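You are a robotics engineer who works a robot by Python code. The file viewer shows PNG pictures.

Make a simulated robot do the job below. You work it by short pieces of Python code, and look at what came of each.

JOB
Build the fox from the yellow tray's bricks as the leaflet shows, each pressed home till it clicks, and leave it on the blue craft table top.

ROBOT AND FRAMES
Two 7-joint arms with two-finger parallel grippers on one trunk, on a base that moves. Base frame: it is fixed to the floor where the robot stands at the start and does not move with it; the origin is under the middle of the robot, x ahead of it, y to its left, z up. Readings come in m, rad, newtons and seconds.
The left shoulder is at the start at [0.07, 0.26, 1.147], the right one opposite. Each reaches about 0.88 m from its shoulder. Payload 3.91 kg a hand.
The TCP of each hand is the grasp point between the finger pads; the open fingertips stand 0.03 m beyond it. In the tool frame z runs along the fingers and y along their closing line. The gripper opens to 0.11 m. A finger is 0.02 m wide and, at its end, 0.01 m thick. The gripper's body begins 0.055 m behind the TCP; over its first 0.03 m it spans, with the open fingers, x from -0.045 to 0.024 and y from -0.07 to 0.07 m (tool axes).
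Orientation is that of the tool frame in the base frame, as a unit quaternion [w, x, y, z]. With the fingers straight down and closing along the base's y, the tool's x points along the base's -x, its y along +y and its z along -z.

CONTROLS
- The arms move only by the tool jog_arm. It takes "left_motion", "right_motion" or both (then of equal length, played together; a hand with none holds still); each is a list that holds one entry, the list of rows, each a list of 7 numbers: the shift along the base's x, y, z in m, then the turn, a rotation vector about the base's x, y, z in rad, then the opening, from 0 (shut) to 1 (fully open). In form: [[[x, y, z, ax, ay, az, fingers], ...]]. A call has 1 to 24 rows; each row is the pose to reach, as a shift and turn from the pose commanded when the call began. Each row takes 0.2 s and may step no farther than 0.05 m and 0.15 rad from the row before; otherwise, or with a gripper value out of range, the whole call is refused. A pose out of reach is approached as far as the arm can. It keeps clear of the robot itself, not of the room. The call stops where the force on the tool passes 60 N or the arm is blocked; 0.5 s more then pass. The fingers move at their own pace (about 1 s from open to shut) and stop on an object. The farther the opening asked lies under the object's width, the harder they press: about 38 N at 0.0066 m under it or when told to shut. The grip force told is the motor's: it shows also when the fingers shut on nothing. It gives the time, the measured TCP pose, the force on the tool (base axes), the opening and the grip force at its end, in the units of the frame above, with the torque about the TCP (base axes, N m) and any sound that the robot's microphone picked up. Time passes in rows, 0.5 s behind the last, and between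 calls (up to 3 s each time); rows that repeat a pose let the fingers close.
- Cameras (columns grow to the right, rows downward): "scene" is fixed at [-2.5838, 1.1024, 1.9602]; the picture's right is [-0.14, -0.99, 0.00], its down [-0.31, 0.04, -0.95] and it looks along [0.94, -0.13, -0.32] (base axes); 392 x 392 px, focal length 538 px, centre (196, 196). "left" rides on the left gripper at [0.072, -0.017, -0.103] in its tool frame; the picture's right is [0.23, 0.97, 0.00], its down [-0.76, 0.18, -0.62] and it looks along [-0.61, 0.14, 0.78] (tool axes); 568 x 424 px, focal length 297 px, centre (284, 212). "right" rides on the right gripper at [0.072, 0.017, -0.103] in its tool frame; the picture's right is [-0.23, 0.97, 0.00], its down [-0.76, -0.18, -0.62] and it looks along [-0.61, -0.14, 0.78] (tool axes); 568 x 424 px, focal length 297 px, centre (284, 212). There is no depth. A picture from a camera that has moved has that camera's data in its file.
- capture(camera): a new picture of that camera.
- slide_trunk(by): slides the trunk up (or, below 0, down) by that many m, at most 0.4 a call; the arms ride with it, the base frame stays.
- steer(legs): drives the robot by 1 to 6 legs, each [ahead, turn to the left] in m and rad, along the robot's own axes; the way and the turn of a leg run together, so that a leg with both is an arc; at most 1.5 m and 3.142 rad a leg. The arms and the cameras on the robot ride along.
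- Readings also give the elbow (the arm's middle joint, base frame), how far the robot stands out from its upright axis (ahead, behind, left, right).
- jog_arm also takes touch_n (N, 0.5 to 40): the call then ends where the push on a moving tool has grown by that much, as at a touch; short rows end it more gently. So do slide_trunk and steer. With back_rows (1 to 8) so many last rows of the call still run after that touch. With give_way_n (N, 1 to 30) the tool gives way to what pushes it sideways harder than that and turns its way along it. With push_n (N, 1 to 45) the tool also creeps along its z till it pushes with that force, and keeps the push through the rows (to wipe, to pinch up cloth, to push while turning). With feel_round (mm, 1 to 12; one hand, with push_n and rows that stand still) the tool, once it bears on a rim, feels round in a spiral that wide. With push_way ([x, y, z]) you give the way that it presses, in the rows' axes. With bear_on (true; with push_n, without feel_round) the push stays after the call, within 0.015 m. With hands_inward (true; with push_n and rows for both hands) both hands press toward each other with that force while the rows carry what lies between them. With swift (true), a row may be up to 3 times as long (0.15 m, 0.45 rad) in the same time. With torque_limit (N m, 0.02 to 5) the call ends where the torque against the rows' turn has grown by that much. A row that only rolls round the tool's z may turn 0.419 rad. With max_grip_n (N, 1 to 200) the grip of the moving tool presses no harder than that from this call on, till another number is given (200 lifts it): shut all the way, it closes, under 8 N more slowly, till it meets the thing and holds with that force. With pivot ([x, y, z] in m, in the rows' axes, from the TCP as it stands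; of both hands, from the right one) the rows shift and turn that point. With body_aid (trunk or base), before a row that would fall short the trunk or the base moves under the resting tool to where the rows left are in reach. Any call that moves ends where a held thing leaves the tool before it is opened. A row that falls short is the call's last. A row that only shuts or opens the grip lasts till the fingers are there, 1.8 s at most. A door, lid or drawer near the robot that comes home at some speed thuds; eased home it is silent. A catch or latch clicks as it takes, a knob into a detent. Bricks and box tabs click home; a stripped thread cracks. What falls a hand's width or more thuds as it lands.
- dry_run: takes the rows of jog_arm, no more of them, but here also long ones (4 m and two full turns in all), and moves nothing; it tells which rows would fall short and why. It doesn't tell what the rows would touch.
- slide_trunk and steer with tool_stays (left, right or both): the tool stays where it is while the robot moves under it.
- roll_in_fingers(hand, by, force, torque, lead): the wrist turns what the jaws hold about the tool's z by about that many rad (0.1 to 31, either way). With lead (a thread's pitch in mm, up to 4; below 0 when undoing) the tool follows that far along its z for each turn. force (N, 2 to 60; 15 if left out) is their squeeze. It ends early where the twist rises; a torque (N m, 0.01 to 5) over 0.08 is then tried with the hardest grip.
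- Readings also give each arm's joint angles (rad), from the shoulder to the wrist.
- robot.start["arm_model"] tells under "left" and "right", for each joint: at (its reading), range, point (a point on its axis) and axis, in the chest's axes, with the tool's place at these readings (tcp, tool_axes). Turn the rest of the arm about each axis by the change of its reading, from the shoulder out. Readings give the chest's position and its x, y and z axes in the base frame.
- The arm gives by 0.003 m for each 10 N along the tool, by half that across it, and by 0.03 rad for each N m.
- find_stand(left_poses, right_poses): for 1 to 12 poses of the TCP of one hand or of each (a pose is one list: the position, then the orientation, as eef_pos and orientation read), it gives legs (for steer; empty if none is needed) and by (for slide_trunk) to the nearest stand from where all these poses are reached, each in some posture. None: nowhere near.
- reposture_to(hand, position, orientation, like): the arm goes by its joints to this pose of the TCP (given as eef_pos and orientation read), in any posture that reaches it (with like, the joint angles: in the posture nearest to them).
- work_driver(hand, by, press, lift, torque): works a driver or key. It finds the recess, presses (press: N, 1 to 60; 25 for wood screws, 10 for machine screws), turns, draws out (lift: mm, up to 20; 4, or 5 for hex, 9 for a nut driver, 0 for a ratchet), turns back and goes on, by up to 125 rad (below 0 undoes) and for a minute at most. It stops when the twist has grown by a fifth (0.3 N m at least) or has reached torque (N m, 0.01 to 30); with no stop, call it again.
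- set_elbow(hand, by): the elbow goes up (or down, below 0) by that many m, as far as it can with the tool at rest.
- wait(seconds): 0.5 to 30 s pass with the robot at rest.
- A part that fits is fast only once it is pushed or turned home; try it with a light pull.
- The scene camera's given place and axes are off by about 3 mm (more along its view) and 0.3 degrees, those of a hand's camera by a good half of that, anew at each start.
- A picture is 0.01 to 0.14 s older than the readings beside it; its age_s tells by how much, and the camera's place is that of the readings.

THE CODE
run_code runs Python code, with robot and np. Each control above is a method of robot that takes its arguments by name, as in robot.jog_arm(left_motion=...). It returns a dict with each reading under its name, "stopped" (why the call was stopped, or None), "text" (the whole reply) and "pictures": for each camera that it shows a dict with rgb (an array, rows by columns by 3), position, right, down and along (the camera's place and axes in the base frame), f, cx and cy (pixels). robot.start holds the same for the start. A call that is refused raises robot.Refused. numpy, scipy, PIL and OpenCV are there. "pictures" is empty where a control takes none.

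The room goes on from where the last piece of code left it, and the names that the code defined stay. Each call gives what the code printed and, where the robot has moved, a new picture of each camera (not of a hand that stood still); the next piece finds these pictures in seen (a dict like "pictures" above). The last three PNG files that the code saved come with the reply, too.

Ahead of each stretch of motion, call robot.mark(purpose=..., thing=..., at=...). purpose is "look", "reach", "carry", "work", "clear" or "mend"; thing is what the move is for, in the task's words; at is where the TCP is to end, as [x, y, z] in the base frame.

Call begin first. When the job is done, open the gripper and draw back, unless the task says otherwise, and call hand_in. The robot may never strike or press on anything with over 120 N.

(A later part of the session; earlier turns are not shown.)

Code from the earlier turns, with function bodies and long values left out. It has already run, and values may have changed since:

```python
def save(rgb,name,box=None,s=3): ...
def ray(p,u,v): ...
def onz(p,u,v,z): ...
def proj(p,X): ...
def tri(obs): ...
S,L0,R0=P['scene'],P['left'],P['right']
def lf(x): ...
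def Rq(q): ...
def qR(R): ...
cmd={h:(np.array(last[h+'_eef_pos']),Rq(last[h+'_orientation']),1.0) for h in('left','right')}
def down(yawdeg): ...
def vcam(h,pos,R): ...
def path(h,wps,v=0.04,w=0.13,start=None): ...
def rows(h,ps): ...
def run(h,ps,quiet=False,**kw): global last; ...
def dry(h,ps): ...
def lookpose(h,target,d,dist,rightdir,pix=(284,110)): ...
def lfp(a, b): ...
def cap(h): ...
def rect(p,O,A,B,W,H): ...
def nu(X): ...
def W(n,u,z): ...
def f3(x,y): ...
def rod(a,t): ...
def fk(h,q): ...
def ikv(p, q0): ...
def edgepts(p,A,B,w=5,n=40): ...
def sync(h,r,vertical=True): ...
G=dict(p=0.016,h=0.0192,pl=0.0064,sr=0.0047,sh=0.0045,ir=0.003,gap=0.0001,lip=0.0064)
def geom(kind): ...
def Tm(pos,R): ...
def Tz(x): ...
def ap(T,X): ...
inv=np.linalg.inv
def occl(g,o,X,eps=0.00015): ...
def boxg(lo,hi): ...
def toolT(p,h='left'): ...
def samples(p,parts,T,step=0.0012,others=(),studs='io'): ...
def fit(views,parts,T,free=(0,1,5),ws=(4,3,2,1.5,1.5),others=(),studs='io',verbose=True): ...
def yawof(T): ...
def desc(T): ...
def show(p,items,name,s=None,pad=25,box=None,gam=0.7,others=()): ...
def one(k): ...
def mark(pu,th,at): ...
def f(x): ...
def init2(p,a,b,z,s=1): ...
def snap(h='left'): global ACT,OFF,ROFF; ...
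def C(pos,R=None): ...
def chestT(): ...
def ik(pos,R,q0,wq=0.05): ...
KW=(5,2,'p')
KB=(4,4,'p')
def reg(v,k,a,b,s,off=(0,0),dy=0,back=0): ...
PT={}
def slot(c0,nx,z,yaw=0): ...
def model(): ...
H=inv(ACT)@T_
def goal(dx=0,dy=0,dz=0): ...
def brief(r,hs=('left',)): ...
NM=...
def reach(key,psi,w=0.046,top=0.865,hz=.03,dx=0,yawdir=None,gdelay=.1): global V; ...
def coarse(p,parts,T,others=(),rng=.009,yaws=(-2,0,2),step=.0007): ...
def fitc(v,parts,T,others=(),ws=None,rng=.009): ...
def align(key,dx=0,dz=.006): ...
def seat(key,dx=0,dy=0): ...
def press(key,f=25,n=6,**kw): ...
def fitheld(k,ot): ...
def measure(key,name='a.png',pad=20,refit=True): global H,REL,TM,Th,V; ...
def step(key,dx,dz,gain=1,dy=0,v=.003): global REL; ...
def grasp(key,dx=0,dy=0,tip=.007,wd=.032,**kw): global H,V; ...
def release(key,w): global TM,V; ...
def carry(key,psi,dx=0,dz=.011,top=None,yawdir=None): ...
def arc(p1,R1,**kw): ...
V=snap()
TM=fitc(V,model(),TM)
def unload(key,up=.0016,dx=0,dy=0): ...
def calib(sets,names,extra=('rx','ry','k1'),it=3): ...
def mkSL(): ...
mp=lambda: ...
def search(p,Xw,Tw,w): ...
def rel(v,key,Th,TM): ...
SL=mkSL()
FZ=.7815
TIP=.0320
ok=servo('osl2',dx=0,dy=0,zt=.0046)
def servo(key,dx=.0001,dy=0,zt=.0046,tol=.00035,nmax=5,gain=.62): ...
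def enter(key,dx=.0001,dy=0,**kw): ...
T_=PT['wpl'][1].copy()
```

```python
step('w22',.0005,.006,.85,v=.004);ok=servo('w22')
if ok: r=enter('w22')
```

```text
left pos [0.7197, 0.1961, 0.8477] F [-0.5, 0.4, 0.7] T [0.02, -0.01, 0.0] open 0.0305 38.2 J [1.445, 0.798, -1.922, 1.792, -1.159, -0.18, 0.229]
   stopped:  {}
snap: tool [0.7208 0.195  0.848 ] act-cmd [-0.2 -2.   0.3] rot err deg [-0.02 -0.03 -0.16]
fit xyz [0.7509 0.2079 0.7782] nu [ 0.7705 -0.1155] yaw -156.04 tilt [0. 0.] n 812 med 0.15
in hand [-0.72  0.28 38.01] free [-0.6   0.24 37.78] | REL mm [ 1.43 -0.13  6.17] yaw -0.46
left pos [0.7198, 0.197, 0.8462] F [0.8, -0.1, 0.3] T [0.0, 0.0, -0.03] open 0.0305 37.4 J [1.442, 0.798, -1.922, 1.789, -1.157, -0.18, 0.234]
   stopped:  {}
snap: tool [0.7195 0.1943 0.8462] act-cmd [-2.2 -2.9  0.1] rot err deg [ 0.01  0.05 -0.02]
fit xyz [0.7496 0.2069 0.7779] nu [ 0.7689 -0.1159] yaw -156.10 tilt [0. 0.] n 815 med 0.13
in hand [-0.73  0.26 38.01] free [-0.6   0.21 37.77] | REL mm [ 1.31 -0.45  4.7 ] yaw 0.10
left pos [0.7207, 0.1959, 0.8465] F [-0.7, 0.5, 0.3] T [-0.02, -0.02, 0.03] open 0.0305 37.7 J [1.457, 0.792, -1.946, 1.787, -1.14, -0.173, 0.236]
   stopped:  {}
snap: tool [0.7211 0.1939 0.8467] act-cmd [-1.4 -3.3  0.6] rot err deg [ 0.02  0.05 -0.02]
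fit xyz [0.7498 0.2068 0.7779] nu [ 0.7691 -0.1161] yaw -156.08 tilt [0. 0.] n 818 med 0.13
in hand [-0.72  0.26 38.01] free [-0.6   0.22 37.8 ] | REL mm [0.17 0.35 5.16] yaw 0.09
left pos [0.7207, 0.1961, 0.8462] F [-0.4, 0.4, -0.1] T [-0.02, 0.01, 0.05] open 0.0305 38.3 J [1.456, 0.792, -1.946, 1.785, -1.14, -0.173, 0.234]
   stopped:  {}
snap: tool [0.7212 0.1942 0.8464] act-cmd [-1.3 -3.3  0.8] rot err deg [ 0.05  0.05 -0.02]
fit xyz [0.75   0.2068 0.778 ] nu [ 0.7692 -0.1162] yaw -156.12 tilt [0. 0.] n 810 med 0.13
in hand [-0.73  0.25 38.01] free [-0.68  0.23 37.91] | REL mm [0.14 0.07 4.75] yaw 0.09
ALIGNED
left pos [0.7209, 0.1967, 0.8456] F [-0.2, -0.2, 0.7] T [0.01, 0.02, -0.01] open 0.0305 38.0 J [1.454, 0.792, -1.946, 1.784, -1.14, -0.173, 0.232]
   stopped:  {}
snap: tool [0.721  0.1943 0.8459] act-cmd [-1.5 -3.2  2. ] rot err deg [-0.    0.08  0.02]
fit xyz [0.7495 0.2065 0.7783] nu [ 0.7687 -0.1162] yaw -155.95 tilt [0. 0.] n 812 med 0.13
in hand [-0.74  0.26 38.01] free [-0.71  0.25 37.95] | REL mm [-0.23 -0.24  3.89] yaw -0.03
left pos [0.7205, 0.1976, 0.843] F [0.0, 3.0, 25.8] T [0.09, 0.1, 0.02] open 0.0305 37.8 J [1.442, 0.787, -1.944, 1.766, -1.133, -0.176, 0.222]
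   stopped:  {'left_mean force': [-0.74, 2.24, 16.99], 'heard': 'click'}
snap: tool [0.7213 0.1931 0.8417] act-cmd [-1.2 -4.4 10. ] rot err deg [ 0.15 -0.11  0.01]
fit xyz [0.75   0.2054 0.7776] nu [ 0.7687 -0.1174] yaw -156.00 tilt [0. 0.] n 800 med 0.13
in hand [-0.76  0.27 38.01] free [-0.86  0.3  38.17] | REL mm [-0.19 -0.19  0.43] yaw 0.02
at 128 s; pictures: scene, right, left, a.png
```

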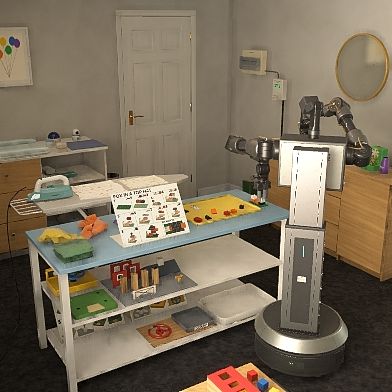

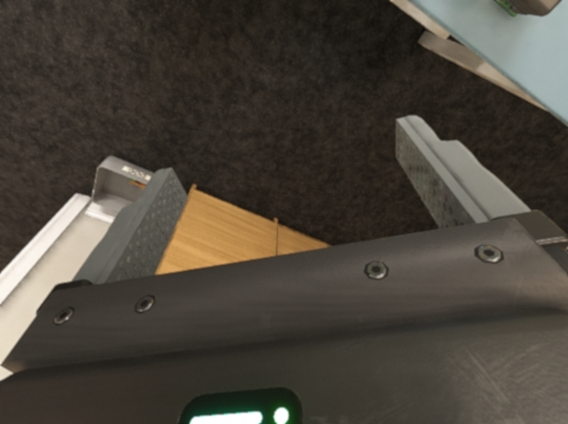

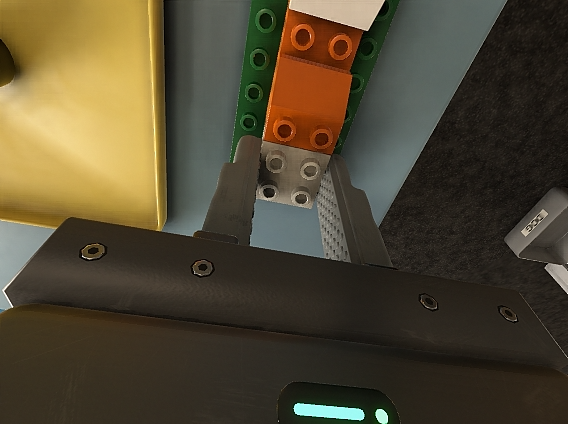

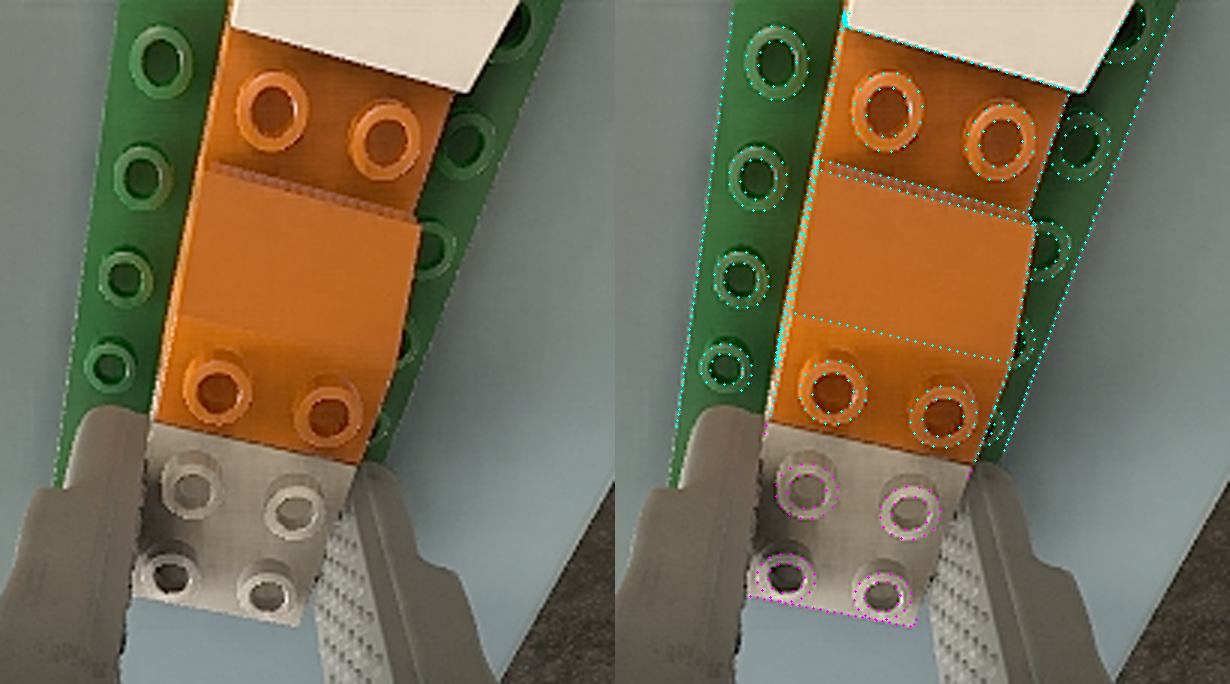

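```python
print('rim',[nu(onz(L0,260+a/7,100+b/7,.7937)) for a,b in[(1262,130),(1190,650)]],'leaflet',nu(onz(L0,1342/2.5,60/2.5,.779)))
release('w22',.048)
def reach_checked(key,psi,top,**kw):
    ps=arc([*PT[key][1][:2,3],.843],down(psi),top=top,v=.045,yawdir=kw.get('yawdir'));assert len(ps)<=24,len(ps)
    if 'every row' in dry('left',ps)['text']: reach(key,psi,top=top,**kw)
def reach(key,psi,w=0.046,top=0.865,hz=.03,dx=0,yawdir=None,gdelay=.1):
    global V
    k,T_=PT[key];tg=np.array([*ap(T_,[dx,0,0])[:2],FZ+TIP+hz]);mark('reach',NM[key],[*tg[:2],FZ+TIP+.006])
    for v in (.03,.034,.038,.042,.046):
        ps=arc(tg,down(psi),g=w/.11,top=top,v=v,gdelay=gdelay,yawdir=yawdir)
        if len(ps)<=24:break
    r=run('left',ps);V=snap();print('elbow',nu(r['left_elbow']))
    T_=T_.copy();T_[2,3]=FZ;T_=fitc(V,one(k),T_);PT[key]=(k,T_);print('in tool',((inv(ACT)@T_)[:3,3]*1e3).round(1))
    show(V,[(one(k),T_)],'a.png',pad=50)
def carry(key,psi,dx=0,dz=.011,top=None,yawdir=None):
    Tt=TM@SL[key][1];Tt[2,3]=.778+SL[key][1][2,3];R=down(psi)
    tg=Tt[:3,3]+TM[:3,:3]@[dx,0,dz]-R.apply(H[:3,3]);mark('carry',NM[key],tg-TM[:3,:3]@[dx,0,dz])
    for v in (.03,.034,.038,.042,.046):
        ps=arc(tg-[-.001,-.0027,0],R,top=top or max(.865,tg[2]+.025),v=v,yawdir=yawdir)
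        if len(ps)<=24:break
    assert 'every row' in dry('left',ps)['text']
    r=run('left',ps);measure(key)
reach_checked('r23',-145.65,.885,w=.042)
```

```text
rim [array([0.6613, 0.4545, 0.7937]), array([0.7728, 0.4547, 0.7937])] leaflet [0.5813 0.5469 0.779 ]
left pos [0.7213, 0.1967, 0.8428] F [-0.6, 0.5, -0.9] T [0.0, 0.02, -0.01] open 0.0485 0.1 J [1.447, 0.791, -1.943, 1.78, -1.14, -0.182, 0.232]
   stopped:  {}
snap: tool [0.7213 0.1941 0.8437] act-cmd [-1.2 -3.4  1.2] rot err deg [ 0.19 -0.16 -0.  ]
fit xyz [0.7499 0.2066 0.7787] nu [ 0.7691 -0.1163] yaw -156.15 tilt [0. 0.] n 1265 med 0.12
part in tool after release [-0.9  0.2 39.3]
every row is in reach
left pos [0.4729, 0.6633, 0.844] F [-0.2, 0.1, 0.9] T [-0.03, 0.01, 0.01] open 0.0423 0.1 J [1.546, 2.164, -2.162, 1.831, -0.972, -0.133, -0.932]
   stopped:  {}
snap: tool [0.4724 0.6605 0.8446] act-cmd [-0.1 -2.7  1.1] rot err deg [-0.15 -0.04  0.07]
elbow [0.5299 0.4951 1.2436]
fit xyz [0.4741 0.6584 0.7823] nu [0.7009 0.4087] yaw 33.89 tilt [0. 0.] n 399 med 0.09
in tool [ 0.2  2.5 62.3]
at 134 s; pictures: scene, left, a.png
```

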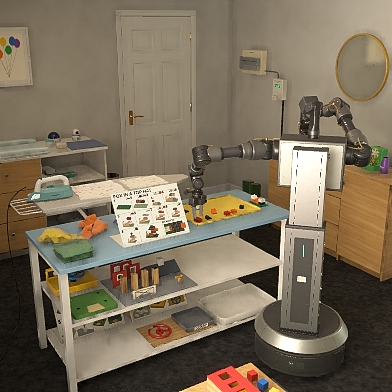

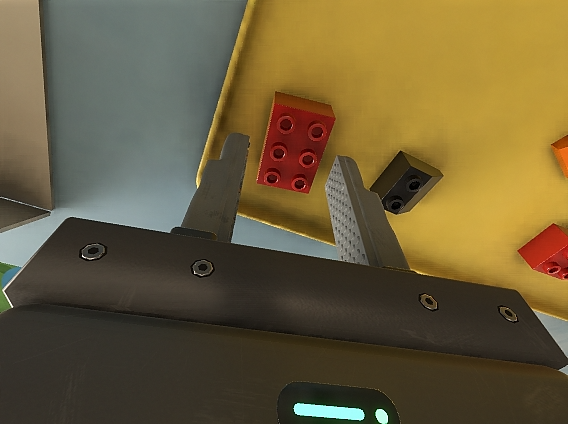

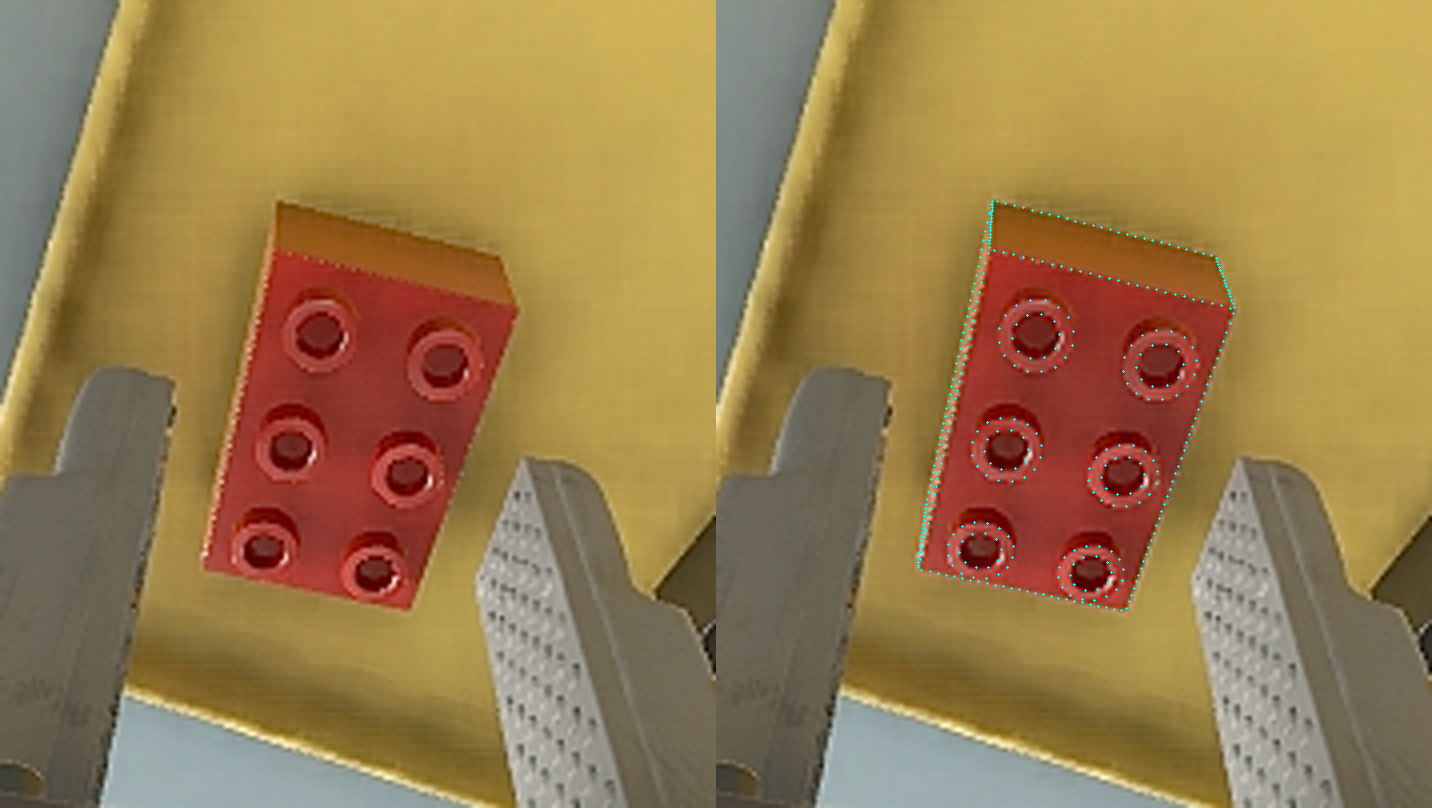

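```python
grasp('r23',tip=.005);carry('r23',yawof(TM),dz=.010)
```

```text
snap: tool [0.4735 0.6589 0.8187] act-cmd [-0.6 -2.2  0.5] rot err deg [-0.27  0.08  0.07]
fit xyz [0.4741 0.658  0.782 ] nu [0.7007 0.4082] yaw 33.90 tilt [0. 0.] n 399 med 0.09
before closing [ 0.1  1.1 36.8]
left pos [0.4732, 0.6613, 0.8195] F [-0.9, 0.3, 1.3] T [0.01, -0.02, 0.0] open 0.0303 37.9 J [1.595, 2.133, -2.276, 1.792, -0.902, -0.161, -0.949]
   stopped:  {'left_mean force': [-0.28, 0.28, 0.16]}
snap: tool [0.4747 0.6586 0.8192] act-cmd [ 0.6 -2.6  1. ] rot err deg [ 0.28 -0.13  0.23]
fit xyz [0.4748 0.6585 0.7816] nu [0.7016 0.4084] yaw 34.09 tilt [-0.22 -0.56] n 299 med 0.15
in hand [-0.16  0.31 37.58]
used [-0.2   0.32 37.65]
every row is in reach
left pos [0.7283, 0.2009, 0.8688] F [-0.5, -0.3, 0.3] T [0.04, -0.03, 0.01] open 0.0303 37.9 J [1.464, 0.822, -1.869, 1.803, -1.218, -0.161, 0.229]
   stopped:  {}
snap: tool [0.7285 0.197  0.8699] act-cmd [-0.6 -2.9 -0.6] rot err deg [-0.15 -0.27  0.07]
fit xyz [0.7498 0.2063 0.7785] nu [ 0.7689 -0.1165] yaw -156.08 tilt [0. 0.] n 785 med 0.11
in hand [-0.12  0.29 37.65] free [ 0.14  0.19 37.15] | REL mm [-0.72  0.25  8.87] yaw 0.08
at 141 s; pictures: scene, left, a.png
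```

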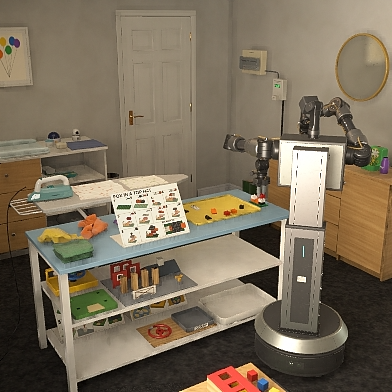

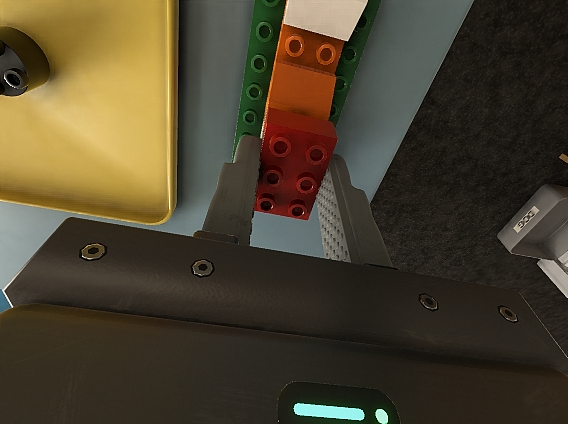

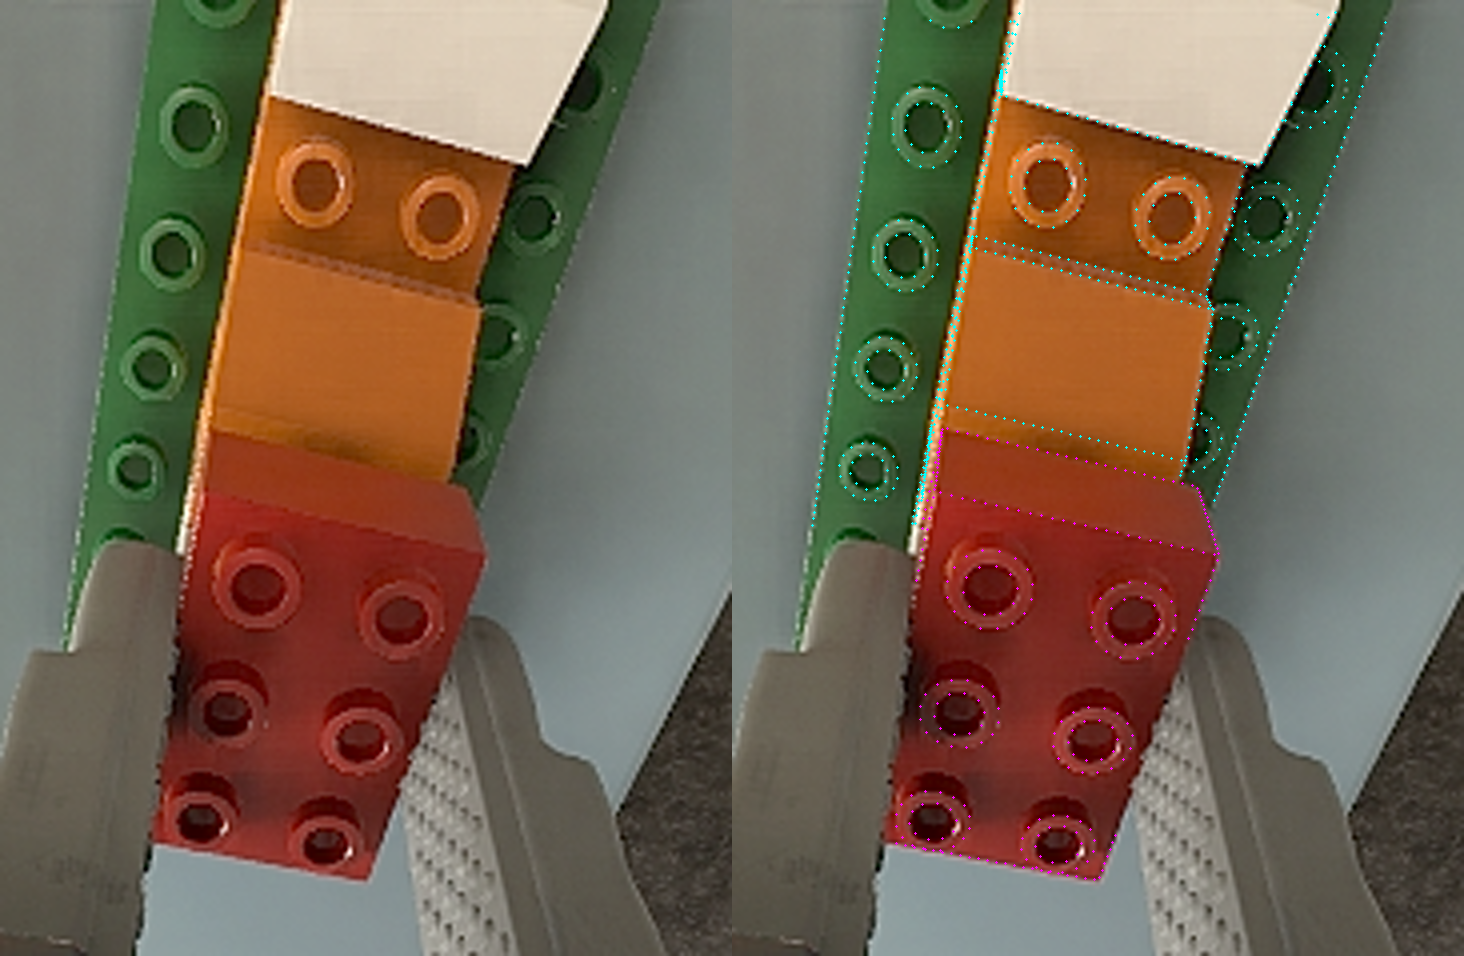

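```python
step('r23',0,.0054,.6,v=.002);ok=servo('r23',dx=0)
if ok: r=enter('r23',dx=0)
```

```text
left pos [0.7289, 0.2002, 0.8674] F [-0.3, -0.3, 1.2] T [0.04, 0.0, 0.02] open 0.0303 38.4 J [1.461, 0.822, -1.869, 1.801, -1.213, -0.164, 0.227]
   stopped:  {}
snap: tool [0.728  0.1958 0.8662] act-cmd [-0.5 -4.1 -0.9] rot err deg [-0.2  -0.41 -0.03]
fit xyz [0.7502 0.205  0.7768] nu [ 0.7688 -0.1179] yaw -156.17 tilt [0. 0.] n 730 med 0.12
in hand [-0.13  0.31 37.65] free [ 0.06  0.23 37.27] | REL mm [-0.03 -0.04  6.81] yaw 0.01
left pos [0.7267, 0.1993, 0.8649] F [-0.3, 0.3, 0.8] T [-0.01, 0.03, 0.01] open 0.0303 37.7 J [1.456, 0.819, -1.871, 1.791, -1.211, -0.157, 0.22]
   stopped:  {}
snap: tool [0.7276 0.1976 0.865 ] act-cmd [-1.  -2.3  0.2] rot err deg [-0.09  0.05  0.06]
fit xyz [0.75   0.2066 0.7777] nu [ 0.7692 -0.1163] yaw -156.09 tilt [0. 0.] n 680 med 0.13
in hand [-0.13  0.3  37.65] free [ 0.14  0.19 37.13] | REL mm [ 0.3  -0.5   4.75] yaw 0.03
left pos [0.7268, 0.1991, 0.8647] F [-0.4, -0.2, -0.4] T [0.0, 0.0, 0.0] open 0.0303 37.7 J [1.456, 0.819, -1.869, 1.791, -1.211, -0.155, 0.22]
   stopped:  {}
snap: tool [0.7276 0.1974 0.8649] act-cmd [-1.3 -2.3 -0. ] rot err deg [-0.07  0.1   0.06]
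fit xyz [0.7499 0.2067 0.7778] nu [ 0.7691 -0.1162] yaw -156.11 tilt [0. 0.] n 696 med 0.14
in hand [-0.13  0.32 37.65] free [ 0.15  0.2  37.13] | REL mm [ 0.33 -0.24  4.53] yaw 0.03
ALIGNED
left pos [0.7277, 0.1999, 0.8633] F [-0.2, -0.1, 0.6] T [0.0, -0.04, -0.02] open 0.0303 37.6 J [1.454, 0.815, -1.871, 1.787, -1.211, -0.157, 0.22]
   stopped:  {}
snap: tool [0.7269 0.197  0.8638] act-cmd [-2.1 -2.7  0.4] rot err deg [ 0.01  0.16 -0.06]
fit xyz [0.7487 0.2064 0.7778] nu [ 0.768 -0.116] yaw -155.97 tilt [0. 0.] n 715 med 0.14
in hand [-0.12  0.31 37.65] free [ 0.14  0.21 37.16] | REL mm [ 0.   -0.01  3.42] yaw -0.23
left pos [0.7281, 0.1993, 0.8607] F [-1.5, 3.6, 24.9] T [0.31, 0.01, 0.02] open 0.0303 38.5 J [1.442, 0.806, -1.871, 1.77, -1.208, -0.166, 0.213]
   stopped:  {'left_mean force': [-0.55, 2.15, 17.23], 'heard': 'click'}
snap: tool [0.7283 0.1955 0.8598] act-cmd [-0.7 -4.2 10.1] rot err deg [ 0.27 -0.13  0.05]
fit xyz [0.7503 0.2051 0.7776] nu [ 0.7689 -0.1178] yaw -155.87 tilt [0. 0.] n 663 med 0.14
in hand [-0.11  0.3  37.65] free [ 0.28  0.17 36.93] | REL mm [-0.01 -0.04 -0.31] yaw -0.15
at 145 s; pictures: scene, right, left, a.png
```

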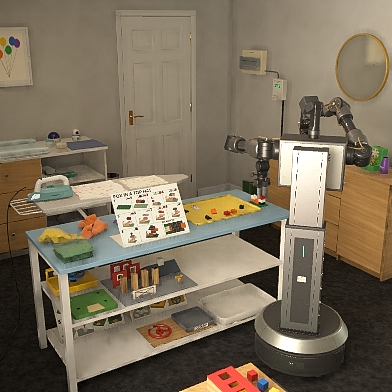

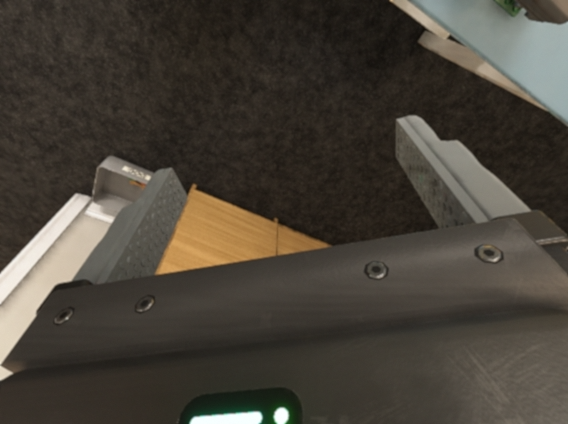

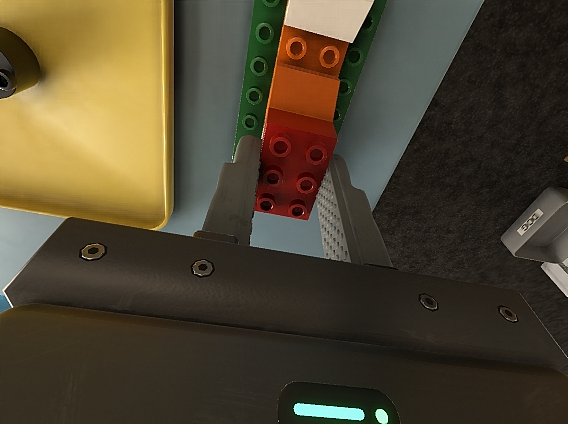

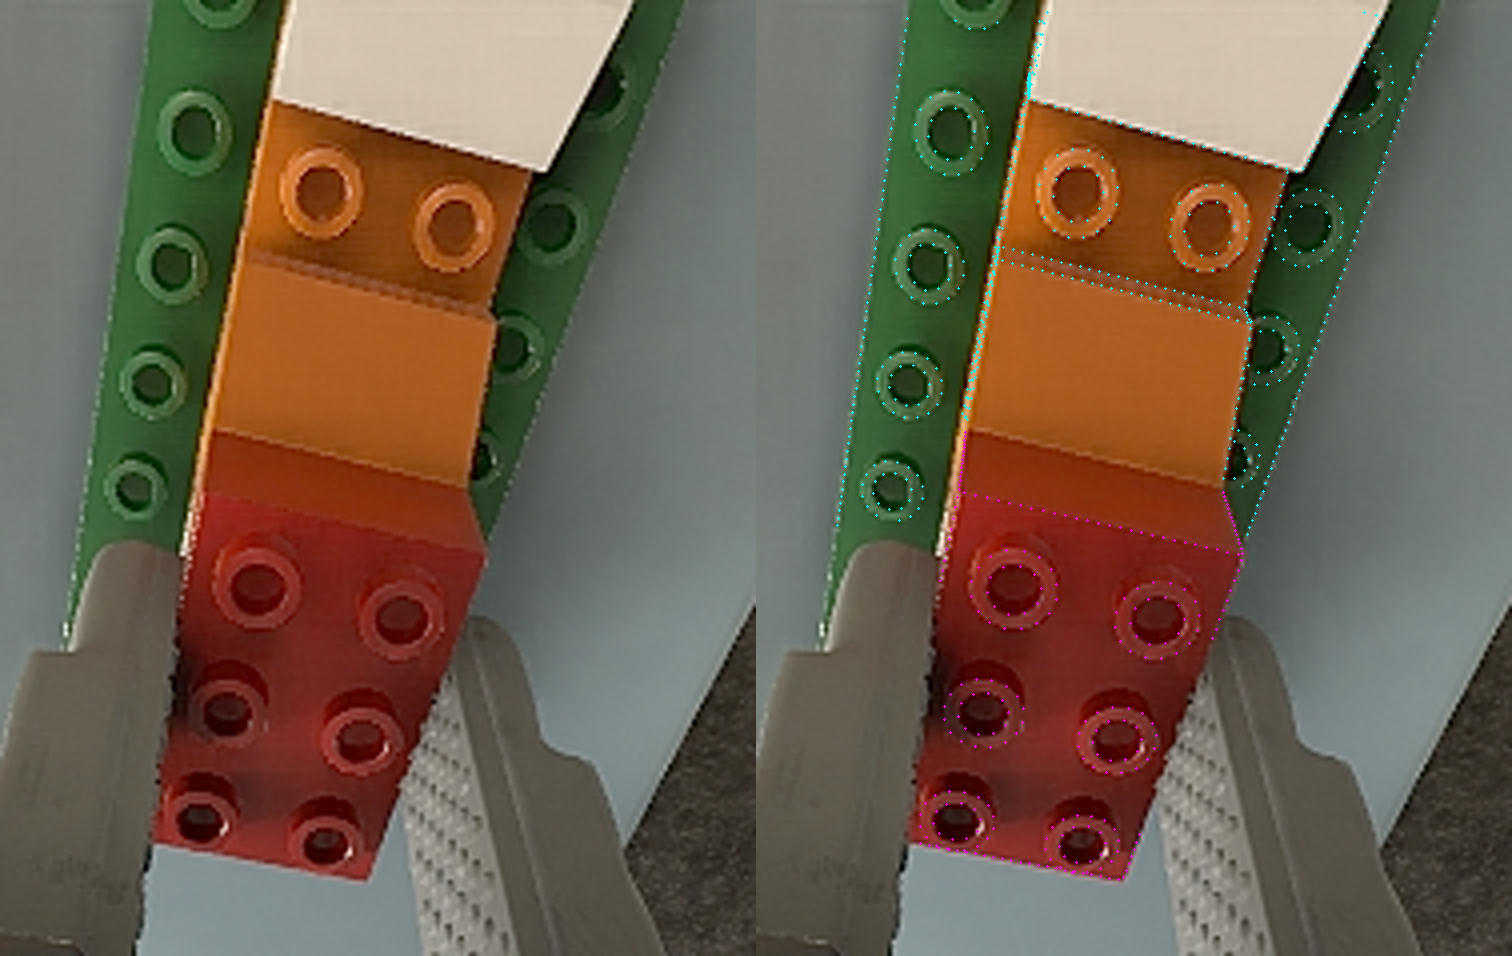

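```python
release('r23',.048);reach_checked('wpl',-157,.90,w=.046,hz=.02,dx=.015)
```

```text
left pos [0.7284, 0.1997, 0.8604] F [-0.1, -0.9, -0.5] T [0.02, 0.02, 0.0] open 0.0485 0.2 J [1.442, 0.815, -1.868, 1.784, -1.204, -0.168, 0.216]
   stopped:  {}
snap: tool [0.7273 0.1967 0.8604] act-cmd [-1.6 -2.9  0.2] rot err deg [-0.22 -0.06  0.14]
fit xyz [0.7491 0.2059 0.7786] nu [ 0.7681 -0.1165] yaw -155.78 tilt [0. 0.] n 1348 med 0.09
part in tool after release [-0.4  0.4 37. ]
every row is in reach
left pos [0.7304, 0.6469, 0.8323] F [-0.2, -0.2, -1.4] T [0.0, -0.03, -0.01] open 0.045 0.0 J [1.414, 1.452, -2.122, 1.155, -0.902, 0.25, -0.958]
   stopped:  {}
snap: tool [0.7304 0.6441 0.8334] act-cmd [-1.2 -3.5 -0.1] rot err deg [-0.2   0.06 -0.13]
elbow [0.7345 0.3345 1.2305]
fit xyz [0.7152 0.6409 0.7833] nu [0.914  0.2946] yaw 23.12 tilt [0. 0.] n 548 med 0.14
in tool [-15.2  -3.1  50.2]
at 151 s; pictures: scene, right, left, a.png
```

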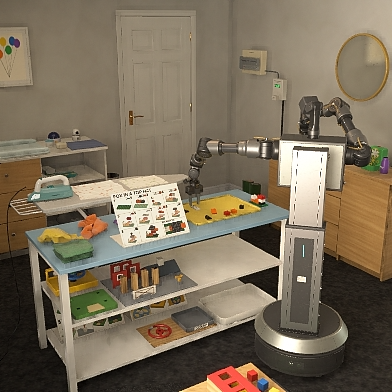

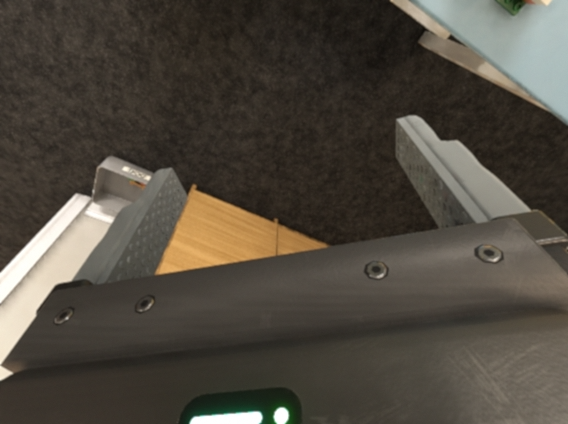

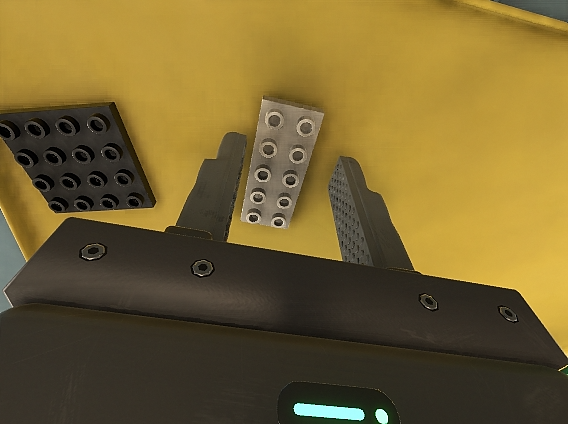

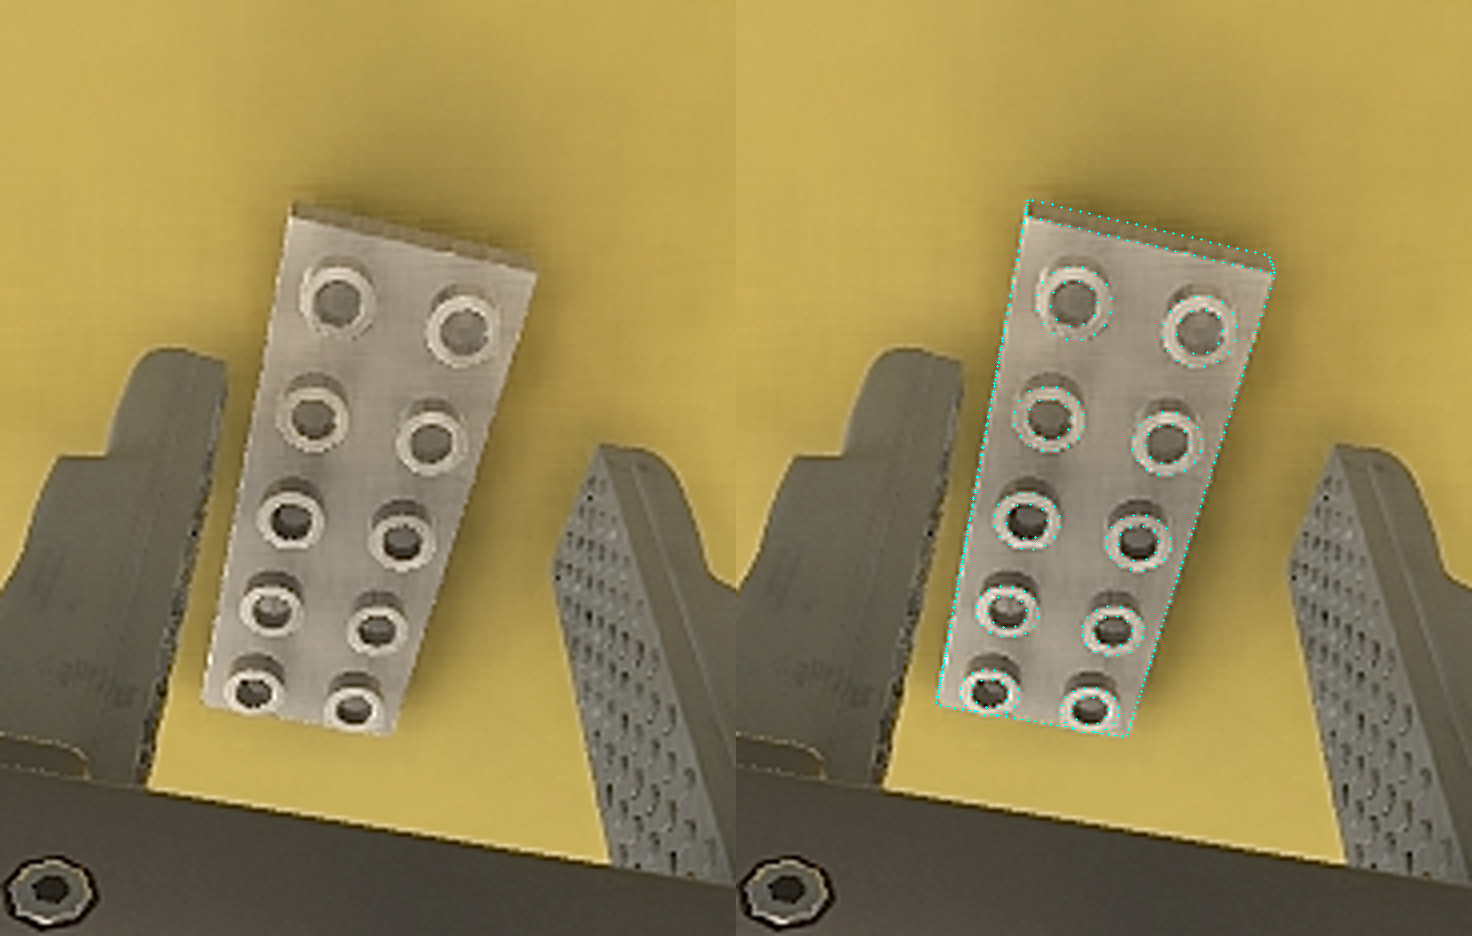

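```python
T_=PT['bpl'][1].copy();T_[2,3]=FZ;PT['bpl']=(KB,fitc(V,one(KB),T_));Vb=V
def graspflat(key,dx=0,dy=0,wd=.032):
    global H,V
    k,T_=PT[key];psi0=yawof(ACT)-180;psi=psi0+(yawof(T_)-psi0+45)%90-45
    tg=ap(T_,[dx,dy,TIP-.002]);p_,R_=C(tg,down(psi));mark('reach',NM[key],tg+[0,0,.002])
    ps=path('left',[(p_+[0,0,(cmd['left'][0][2]-p_[2])*.7],R_,None,0.012),(p_+[0,0,.005],R_,None,0.005),(p_,R_,None,0.002)])
    r=run('left',ps,touch_n=3)
    if r['stopped']: cmd['left']=(np.r_[p_[:2],cmd['left'][0][2]],R_,cmd['left'][2])
    V=snap();T_=fitc(V,one(k),T_,rng=.005);H=inv(ACT)@T_;print('before closing',(H[:3,3]*1e3).round(1));assert H[2,3]<.0335
    r=run('left',path('left',[(None,None,(wd-.018)/.11)]));V=snap()
    T_=fitc(V,one(k),ACT@H,rng=.005);T_=fit([V],one(k),T_,free=range(6),ws=(2,1.5,1.5));H=inv(ACT)@T_;print('in hand',(H[:3,3]*1e3).round(2))
    assert not r['stopped'] and abs(r['left_opening']-wd)<0.004
graspflat('wpl',dx=.015);carry('wpl',yawof(TM),dz=.011)
```

```text
fit xyz [0.6533 0.7339 0.7828] nu [0.8953 0.4047] yaw 130.23 tilt [0. 0.] n 689 med 0.18
left pos [0.7286, 0.6505, 0.8152] F [0.0, -1.4, 1.3] T [0.01, 0.04, -0.02] open 0.0453 0.0 J [1.337, 1.421, -2.135, 1.119, -0.819, 0.284, -0.93]
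   stopped:  {}
snap: tool [0.7285 0.6492 0.8142] act-cmd [-1.6 -1.2  0.9] rot err deg [-0.26  0.12 -0.36]
fit xyz [0.7151 0.643  0.7823] nu [0.9148 0.2965] yaw 23.10 tilt [0. 0.] n 541 med 0.11
before closing [-14.8   0.4  32. ]
left pos [0.7287, 0.6502, 0.8138] F [0.2, -1.0, 1.2] T [-0.11, -0.02, 0.05] open 0.0306 38.0 J [1.34, 1.422, -2.133, 1.127, -0.822, 0.272, -0.927]
   stopped:  {'left_mean force': [0.22, -0.84, 1.19]}
snap: tool [0.7308 0.6476 0.8149] act-cmd [ 0.6 -2.7  1.6] rot err deg [ 0.07 -0.   -0.33]
fit xyz [0.7174 0.6418 0.7834] nu [0.9164 0.2946] yaw 22.98 tilt [-0.12 -0.33] n 383 med 0.12
fit xyz [0.7171 0.6416 0.7829] nu [0.916  0.2944] yaw 22.88 tilt [0.33 0.11] n 380 med 0.11
in hand [-15.08   0.36  31.97]
every row is in reach
left pos [0.7272, 0.1983, 0.8849] F [-0.2, -0.1, 0.5] T [-0.01, -0.03, -0.01] open 0.0306 37.7 J [1.555, 0.813, -1.96, 1.838, -1.182, -0.113, 0.271]
   stopped:  {}
snap: tool [0.7275 0.1957 0.8852] act-cmd [ 0.3 -3.1  0.1] rot err deg [-0.24  0.02 -0.3 ]
fit xyz [0.7498 0.2062 0.7785] nu [ 0.7688 -0.1166] yaw -155.83 tilt [0. 0.] n 982 med 0.09
in hand [-15.07   0.32  31.97] free [-15.03   0.31  31.9 ] | REL mm [-0.31  0.82 10.62] yaw -0.24
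at 158 s; pictures: scene, left, a.png
```

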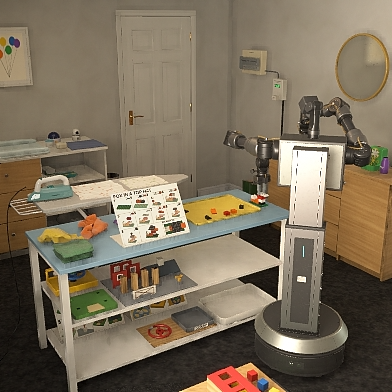

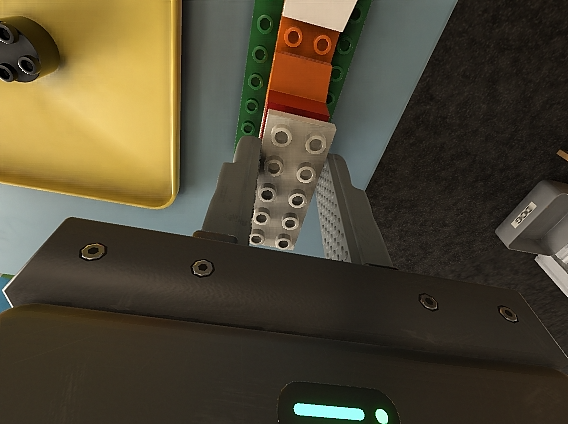

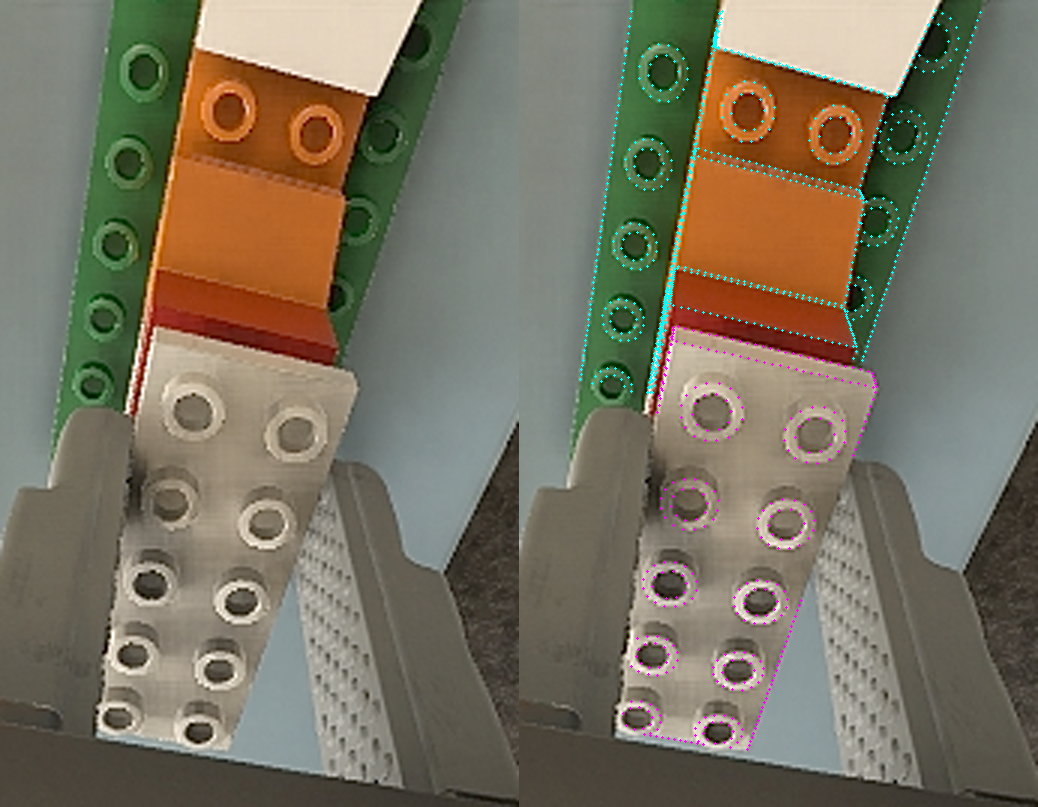

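```python
step('wpl',0,.0054,.6,v=.002);ok=servo('wpl',dx=0)
if ok: r=enter('wpl',dx=0)
```

```text
left pos [0.7254, 0.199, 0.8786] F [-0.4, -0.2, -0.6] T [-0.03, 0.01, -0.04] open 0.0306 37.8 J [1.541, 0.813, -1.962, 1.833, -1.173, -0.124, 0.265]
   stopped:  {}
snap: tool [0.7268 0.1962 0.8788] act-cmd [-0.1 -2.9 -1.1] rot err deg [-0.21 -0.12 -0.23]
fit xyz [0.7507 0.2055 0.7776] nu [ 0.7693 -0.1176] yaw -155.75 tilt [0. 0.] n 866 med 0.12
in hand [-15.07   0.34  31.97] free [-15.08   0.34  31.98] | REL mm [ 0.67 -0.94  5.1 ] yaw -0.31
left pos [0.7268, 0.2004, 0.8795] F [-0.9, -0.6, -0.5] T [0.0, 0.03, -0.01] open 0.0306 38.3 J [1.541, 0.813, -1.962, 1.827, -1.171, -0.12, 0.26]
   stopped:  {}
snap: tool [0.7271 0.1959 0.8793] act-cmd [-0.3 -2.9 -0.1] rot err deg [-0.3  -0.04 -0.41]
fit xyz [0.7497 0.2052 0.7784] nu [ 0.7684 -0.1175] yaw -155.77 tilt [0. 0.] n 886 med 0.11
in hand [-15.07   0.34  31.97] free [-15.03   0.32  31.9 ] | REL mm [-0.45 -0.33  4.78] yaw -0.24
left pos [0.7264, 0.1997, 0.8785] F [0.0, -0.3, 0.4] T [0.02, -0.02, 0.0] open 0.0306 38.0 J [1.539, 0.813, -1.962, 1.831, -1.171, -0.124, 0.262]
   stopped:  {}
snap: tool [0.7268 0.1961 0.8797] act-cmd [-0.5 -2.4  0.3] rot err deg [-0.35 -0.03 -0.47]
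fit xyz [0.75   0.2051 0.7789] nu [ 0.7686 -0.1176] yaw -155.76 tilt [0. 0.] n 832 med 0.10
in hand [-15.07   0.34  31.97] free [-15.07   0.34  31.98] | REL mm [ 0.05 -0.81  4.68] yaw -0.34
left pos [0.7259, 0.1983, 0.8786] F [0.0, -0.7, 0.0] T [0.01, -0.02, -0.01] open 0.0306 37.8 J [1.541, 0.812, -1.96, 1.831, -1.173, -0.122, 0.272]
   stopped:  {}
snap: tool [0.7272 0.1958 0.8797] act-cmd [-0.3 -2.3  0.3] rot err deg [-0.24  0.06 -0.22]
fit xyz [0.7502 0.2059 0.7784] nu [ 0.7691 -0.1171] yaw -155.78 tilt [0. 0.] n 955 med 0.10
in hand [-15.07   0.33  31.97] free [-15.03   0.32  31.9 ] | REL mm [0.3  0.23 5.14] yaw 0.20
ALIGNED
left pos [0.7273, 0.1991, 0.8785] F [-0.1, 0.7, 0.7] T [0.01, -0.02, 0.01] open 0.0306 38.1 J [1.538, 0.812, -1.96, 1.827, -1.171, -0.124, 0.271]
   stopped:  {}
snap: tool [0.7264 0.1951 0.8794] act-cmd [-1.1 -3.1  2.2] rot err deg [-0.32 -0.05 -0.16]
fit xyz [0.7493 0.2049 0.7794] nu [ 0.7679 -0.1175] yaw -155.55 tilt [0. 0.] n 890 med 0.10
in hand [-15.07   0.32  31.97] free [-15.04   0.31  31.92] | REL mm [ 0.   -0.01  3.97] yaw 0.02
left pos [0.7271, 0.1975, 0.8728] F [-0.5, 4.0, 24.7] T [0.19, 0.05, -0.04] open 0.0306 38.2 J [1.525, 0.805, -1.96, 1.812, -1.168, -0.133, 0.262]
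   stopped:  {'left_mean force': [-0.2, 2.4, 16.91], 'heard': 'click'}
snap: tool [0.7267 0.1956 0.8746] act-cmd [-0.8 -2.6 12.7] rot err deg [ 0.03 -0.39 -0.22]
fit xyz [0.7498 0.2058 0.7784] nu [ 0.7686 -0.117 ] yaw -155.54 tilt [0. 0.] n 874 med 0.10
in hand [-15.08   0.31  31.97] free [-15.11   0.32  32.01] | REL mm [ 0.1   0.09 -0.02] yaw -0.04
at 162 s; pictures: scene, left, a.png
```

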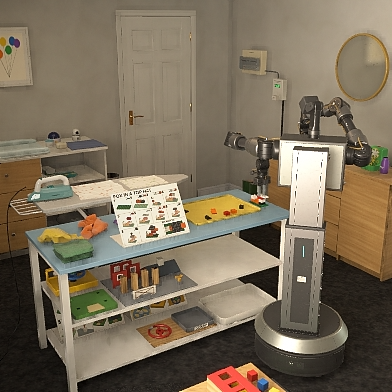

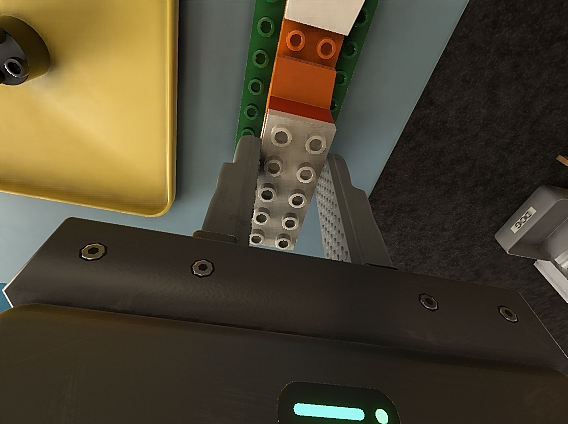

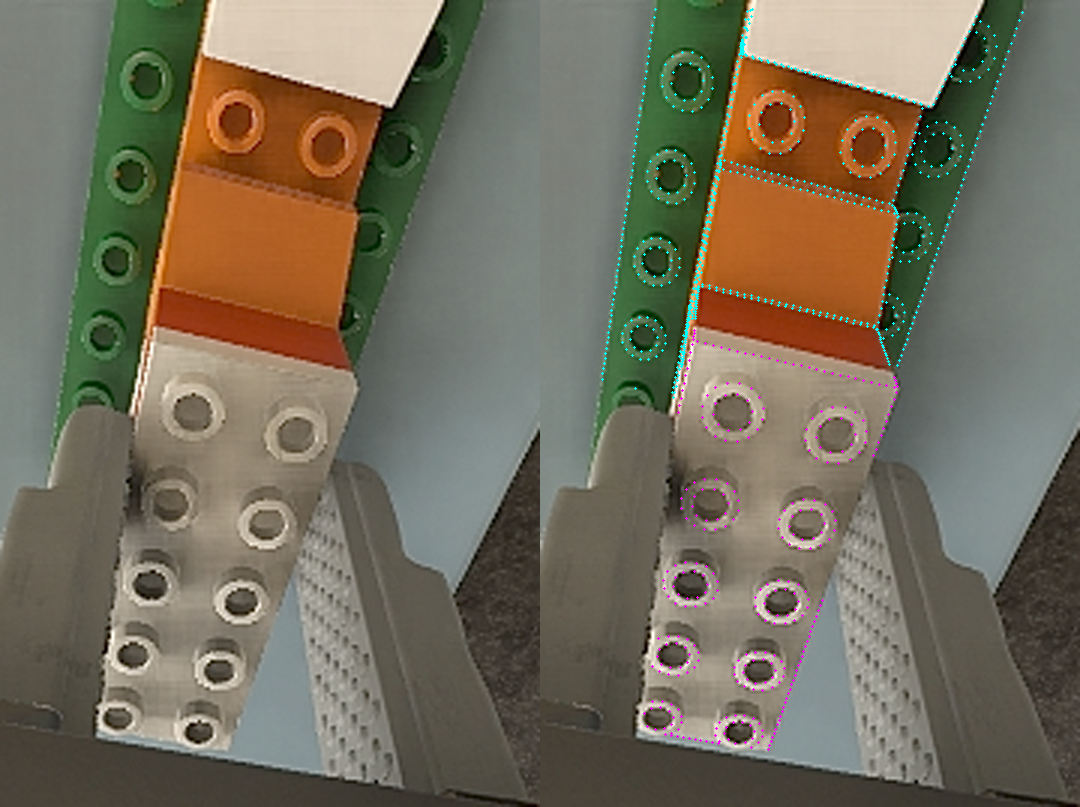

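```python
release('wpl',.048);reach_checked('o22a',-166.2,.91,w=.042)
```

```text
left pos [0.7276, 0.1975, 0.8728] F [-0.3, 0.0, 0.3] T [0.02, -0.03, 0.0] open 0.0477 0.1 J [1.527, 0.805, -1.957, 1.815, -1.173, -0.124, 0.264]
   stopped:  {}
snap: tool [0.7264 0.1959 0.8745] act-cmd [-1.1 -2.3  2.2] rot err deg [-0.06  0.15 -0.13]
fit xyz [0.7493 0.2058 0.7784] nu [ 0.7683 -0.1167] yaw -155.42 tilt [0. 0.] n 1658 med 0.09
part in tool after release [-14.9   0.5  32. ]
every row is in reach
left pos [0.5936, 0.4137, 0.8448] F [-0.4, 0.5, -0.2] T [0.02, -0.03, 0.0] open 0.0416 0.1 J [1.382, 1.466, -2.044, 2.19, -1.018, -0.379, -0.293]
   stopped:  {}
snap: tool [0.5929 0.4084 0.8452] act-cmd [-1.  -4.   1.7] rot err deg [-0.27  0.21 -0.07]
elbow [0.7315 0.3352 1.2318]
fit xyz [0.5938 0.4083 0.7819] nu [0.7086 0.1315] yaw 14.99 tilt [0. 0.] n 308 med 0.14
in tool [ 1.2  0.  63.3]
at 166 s; pictures: scene, left, a.png
```

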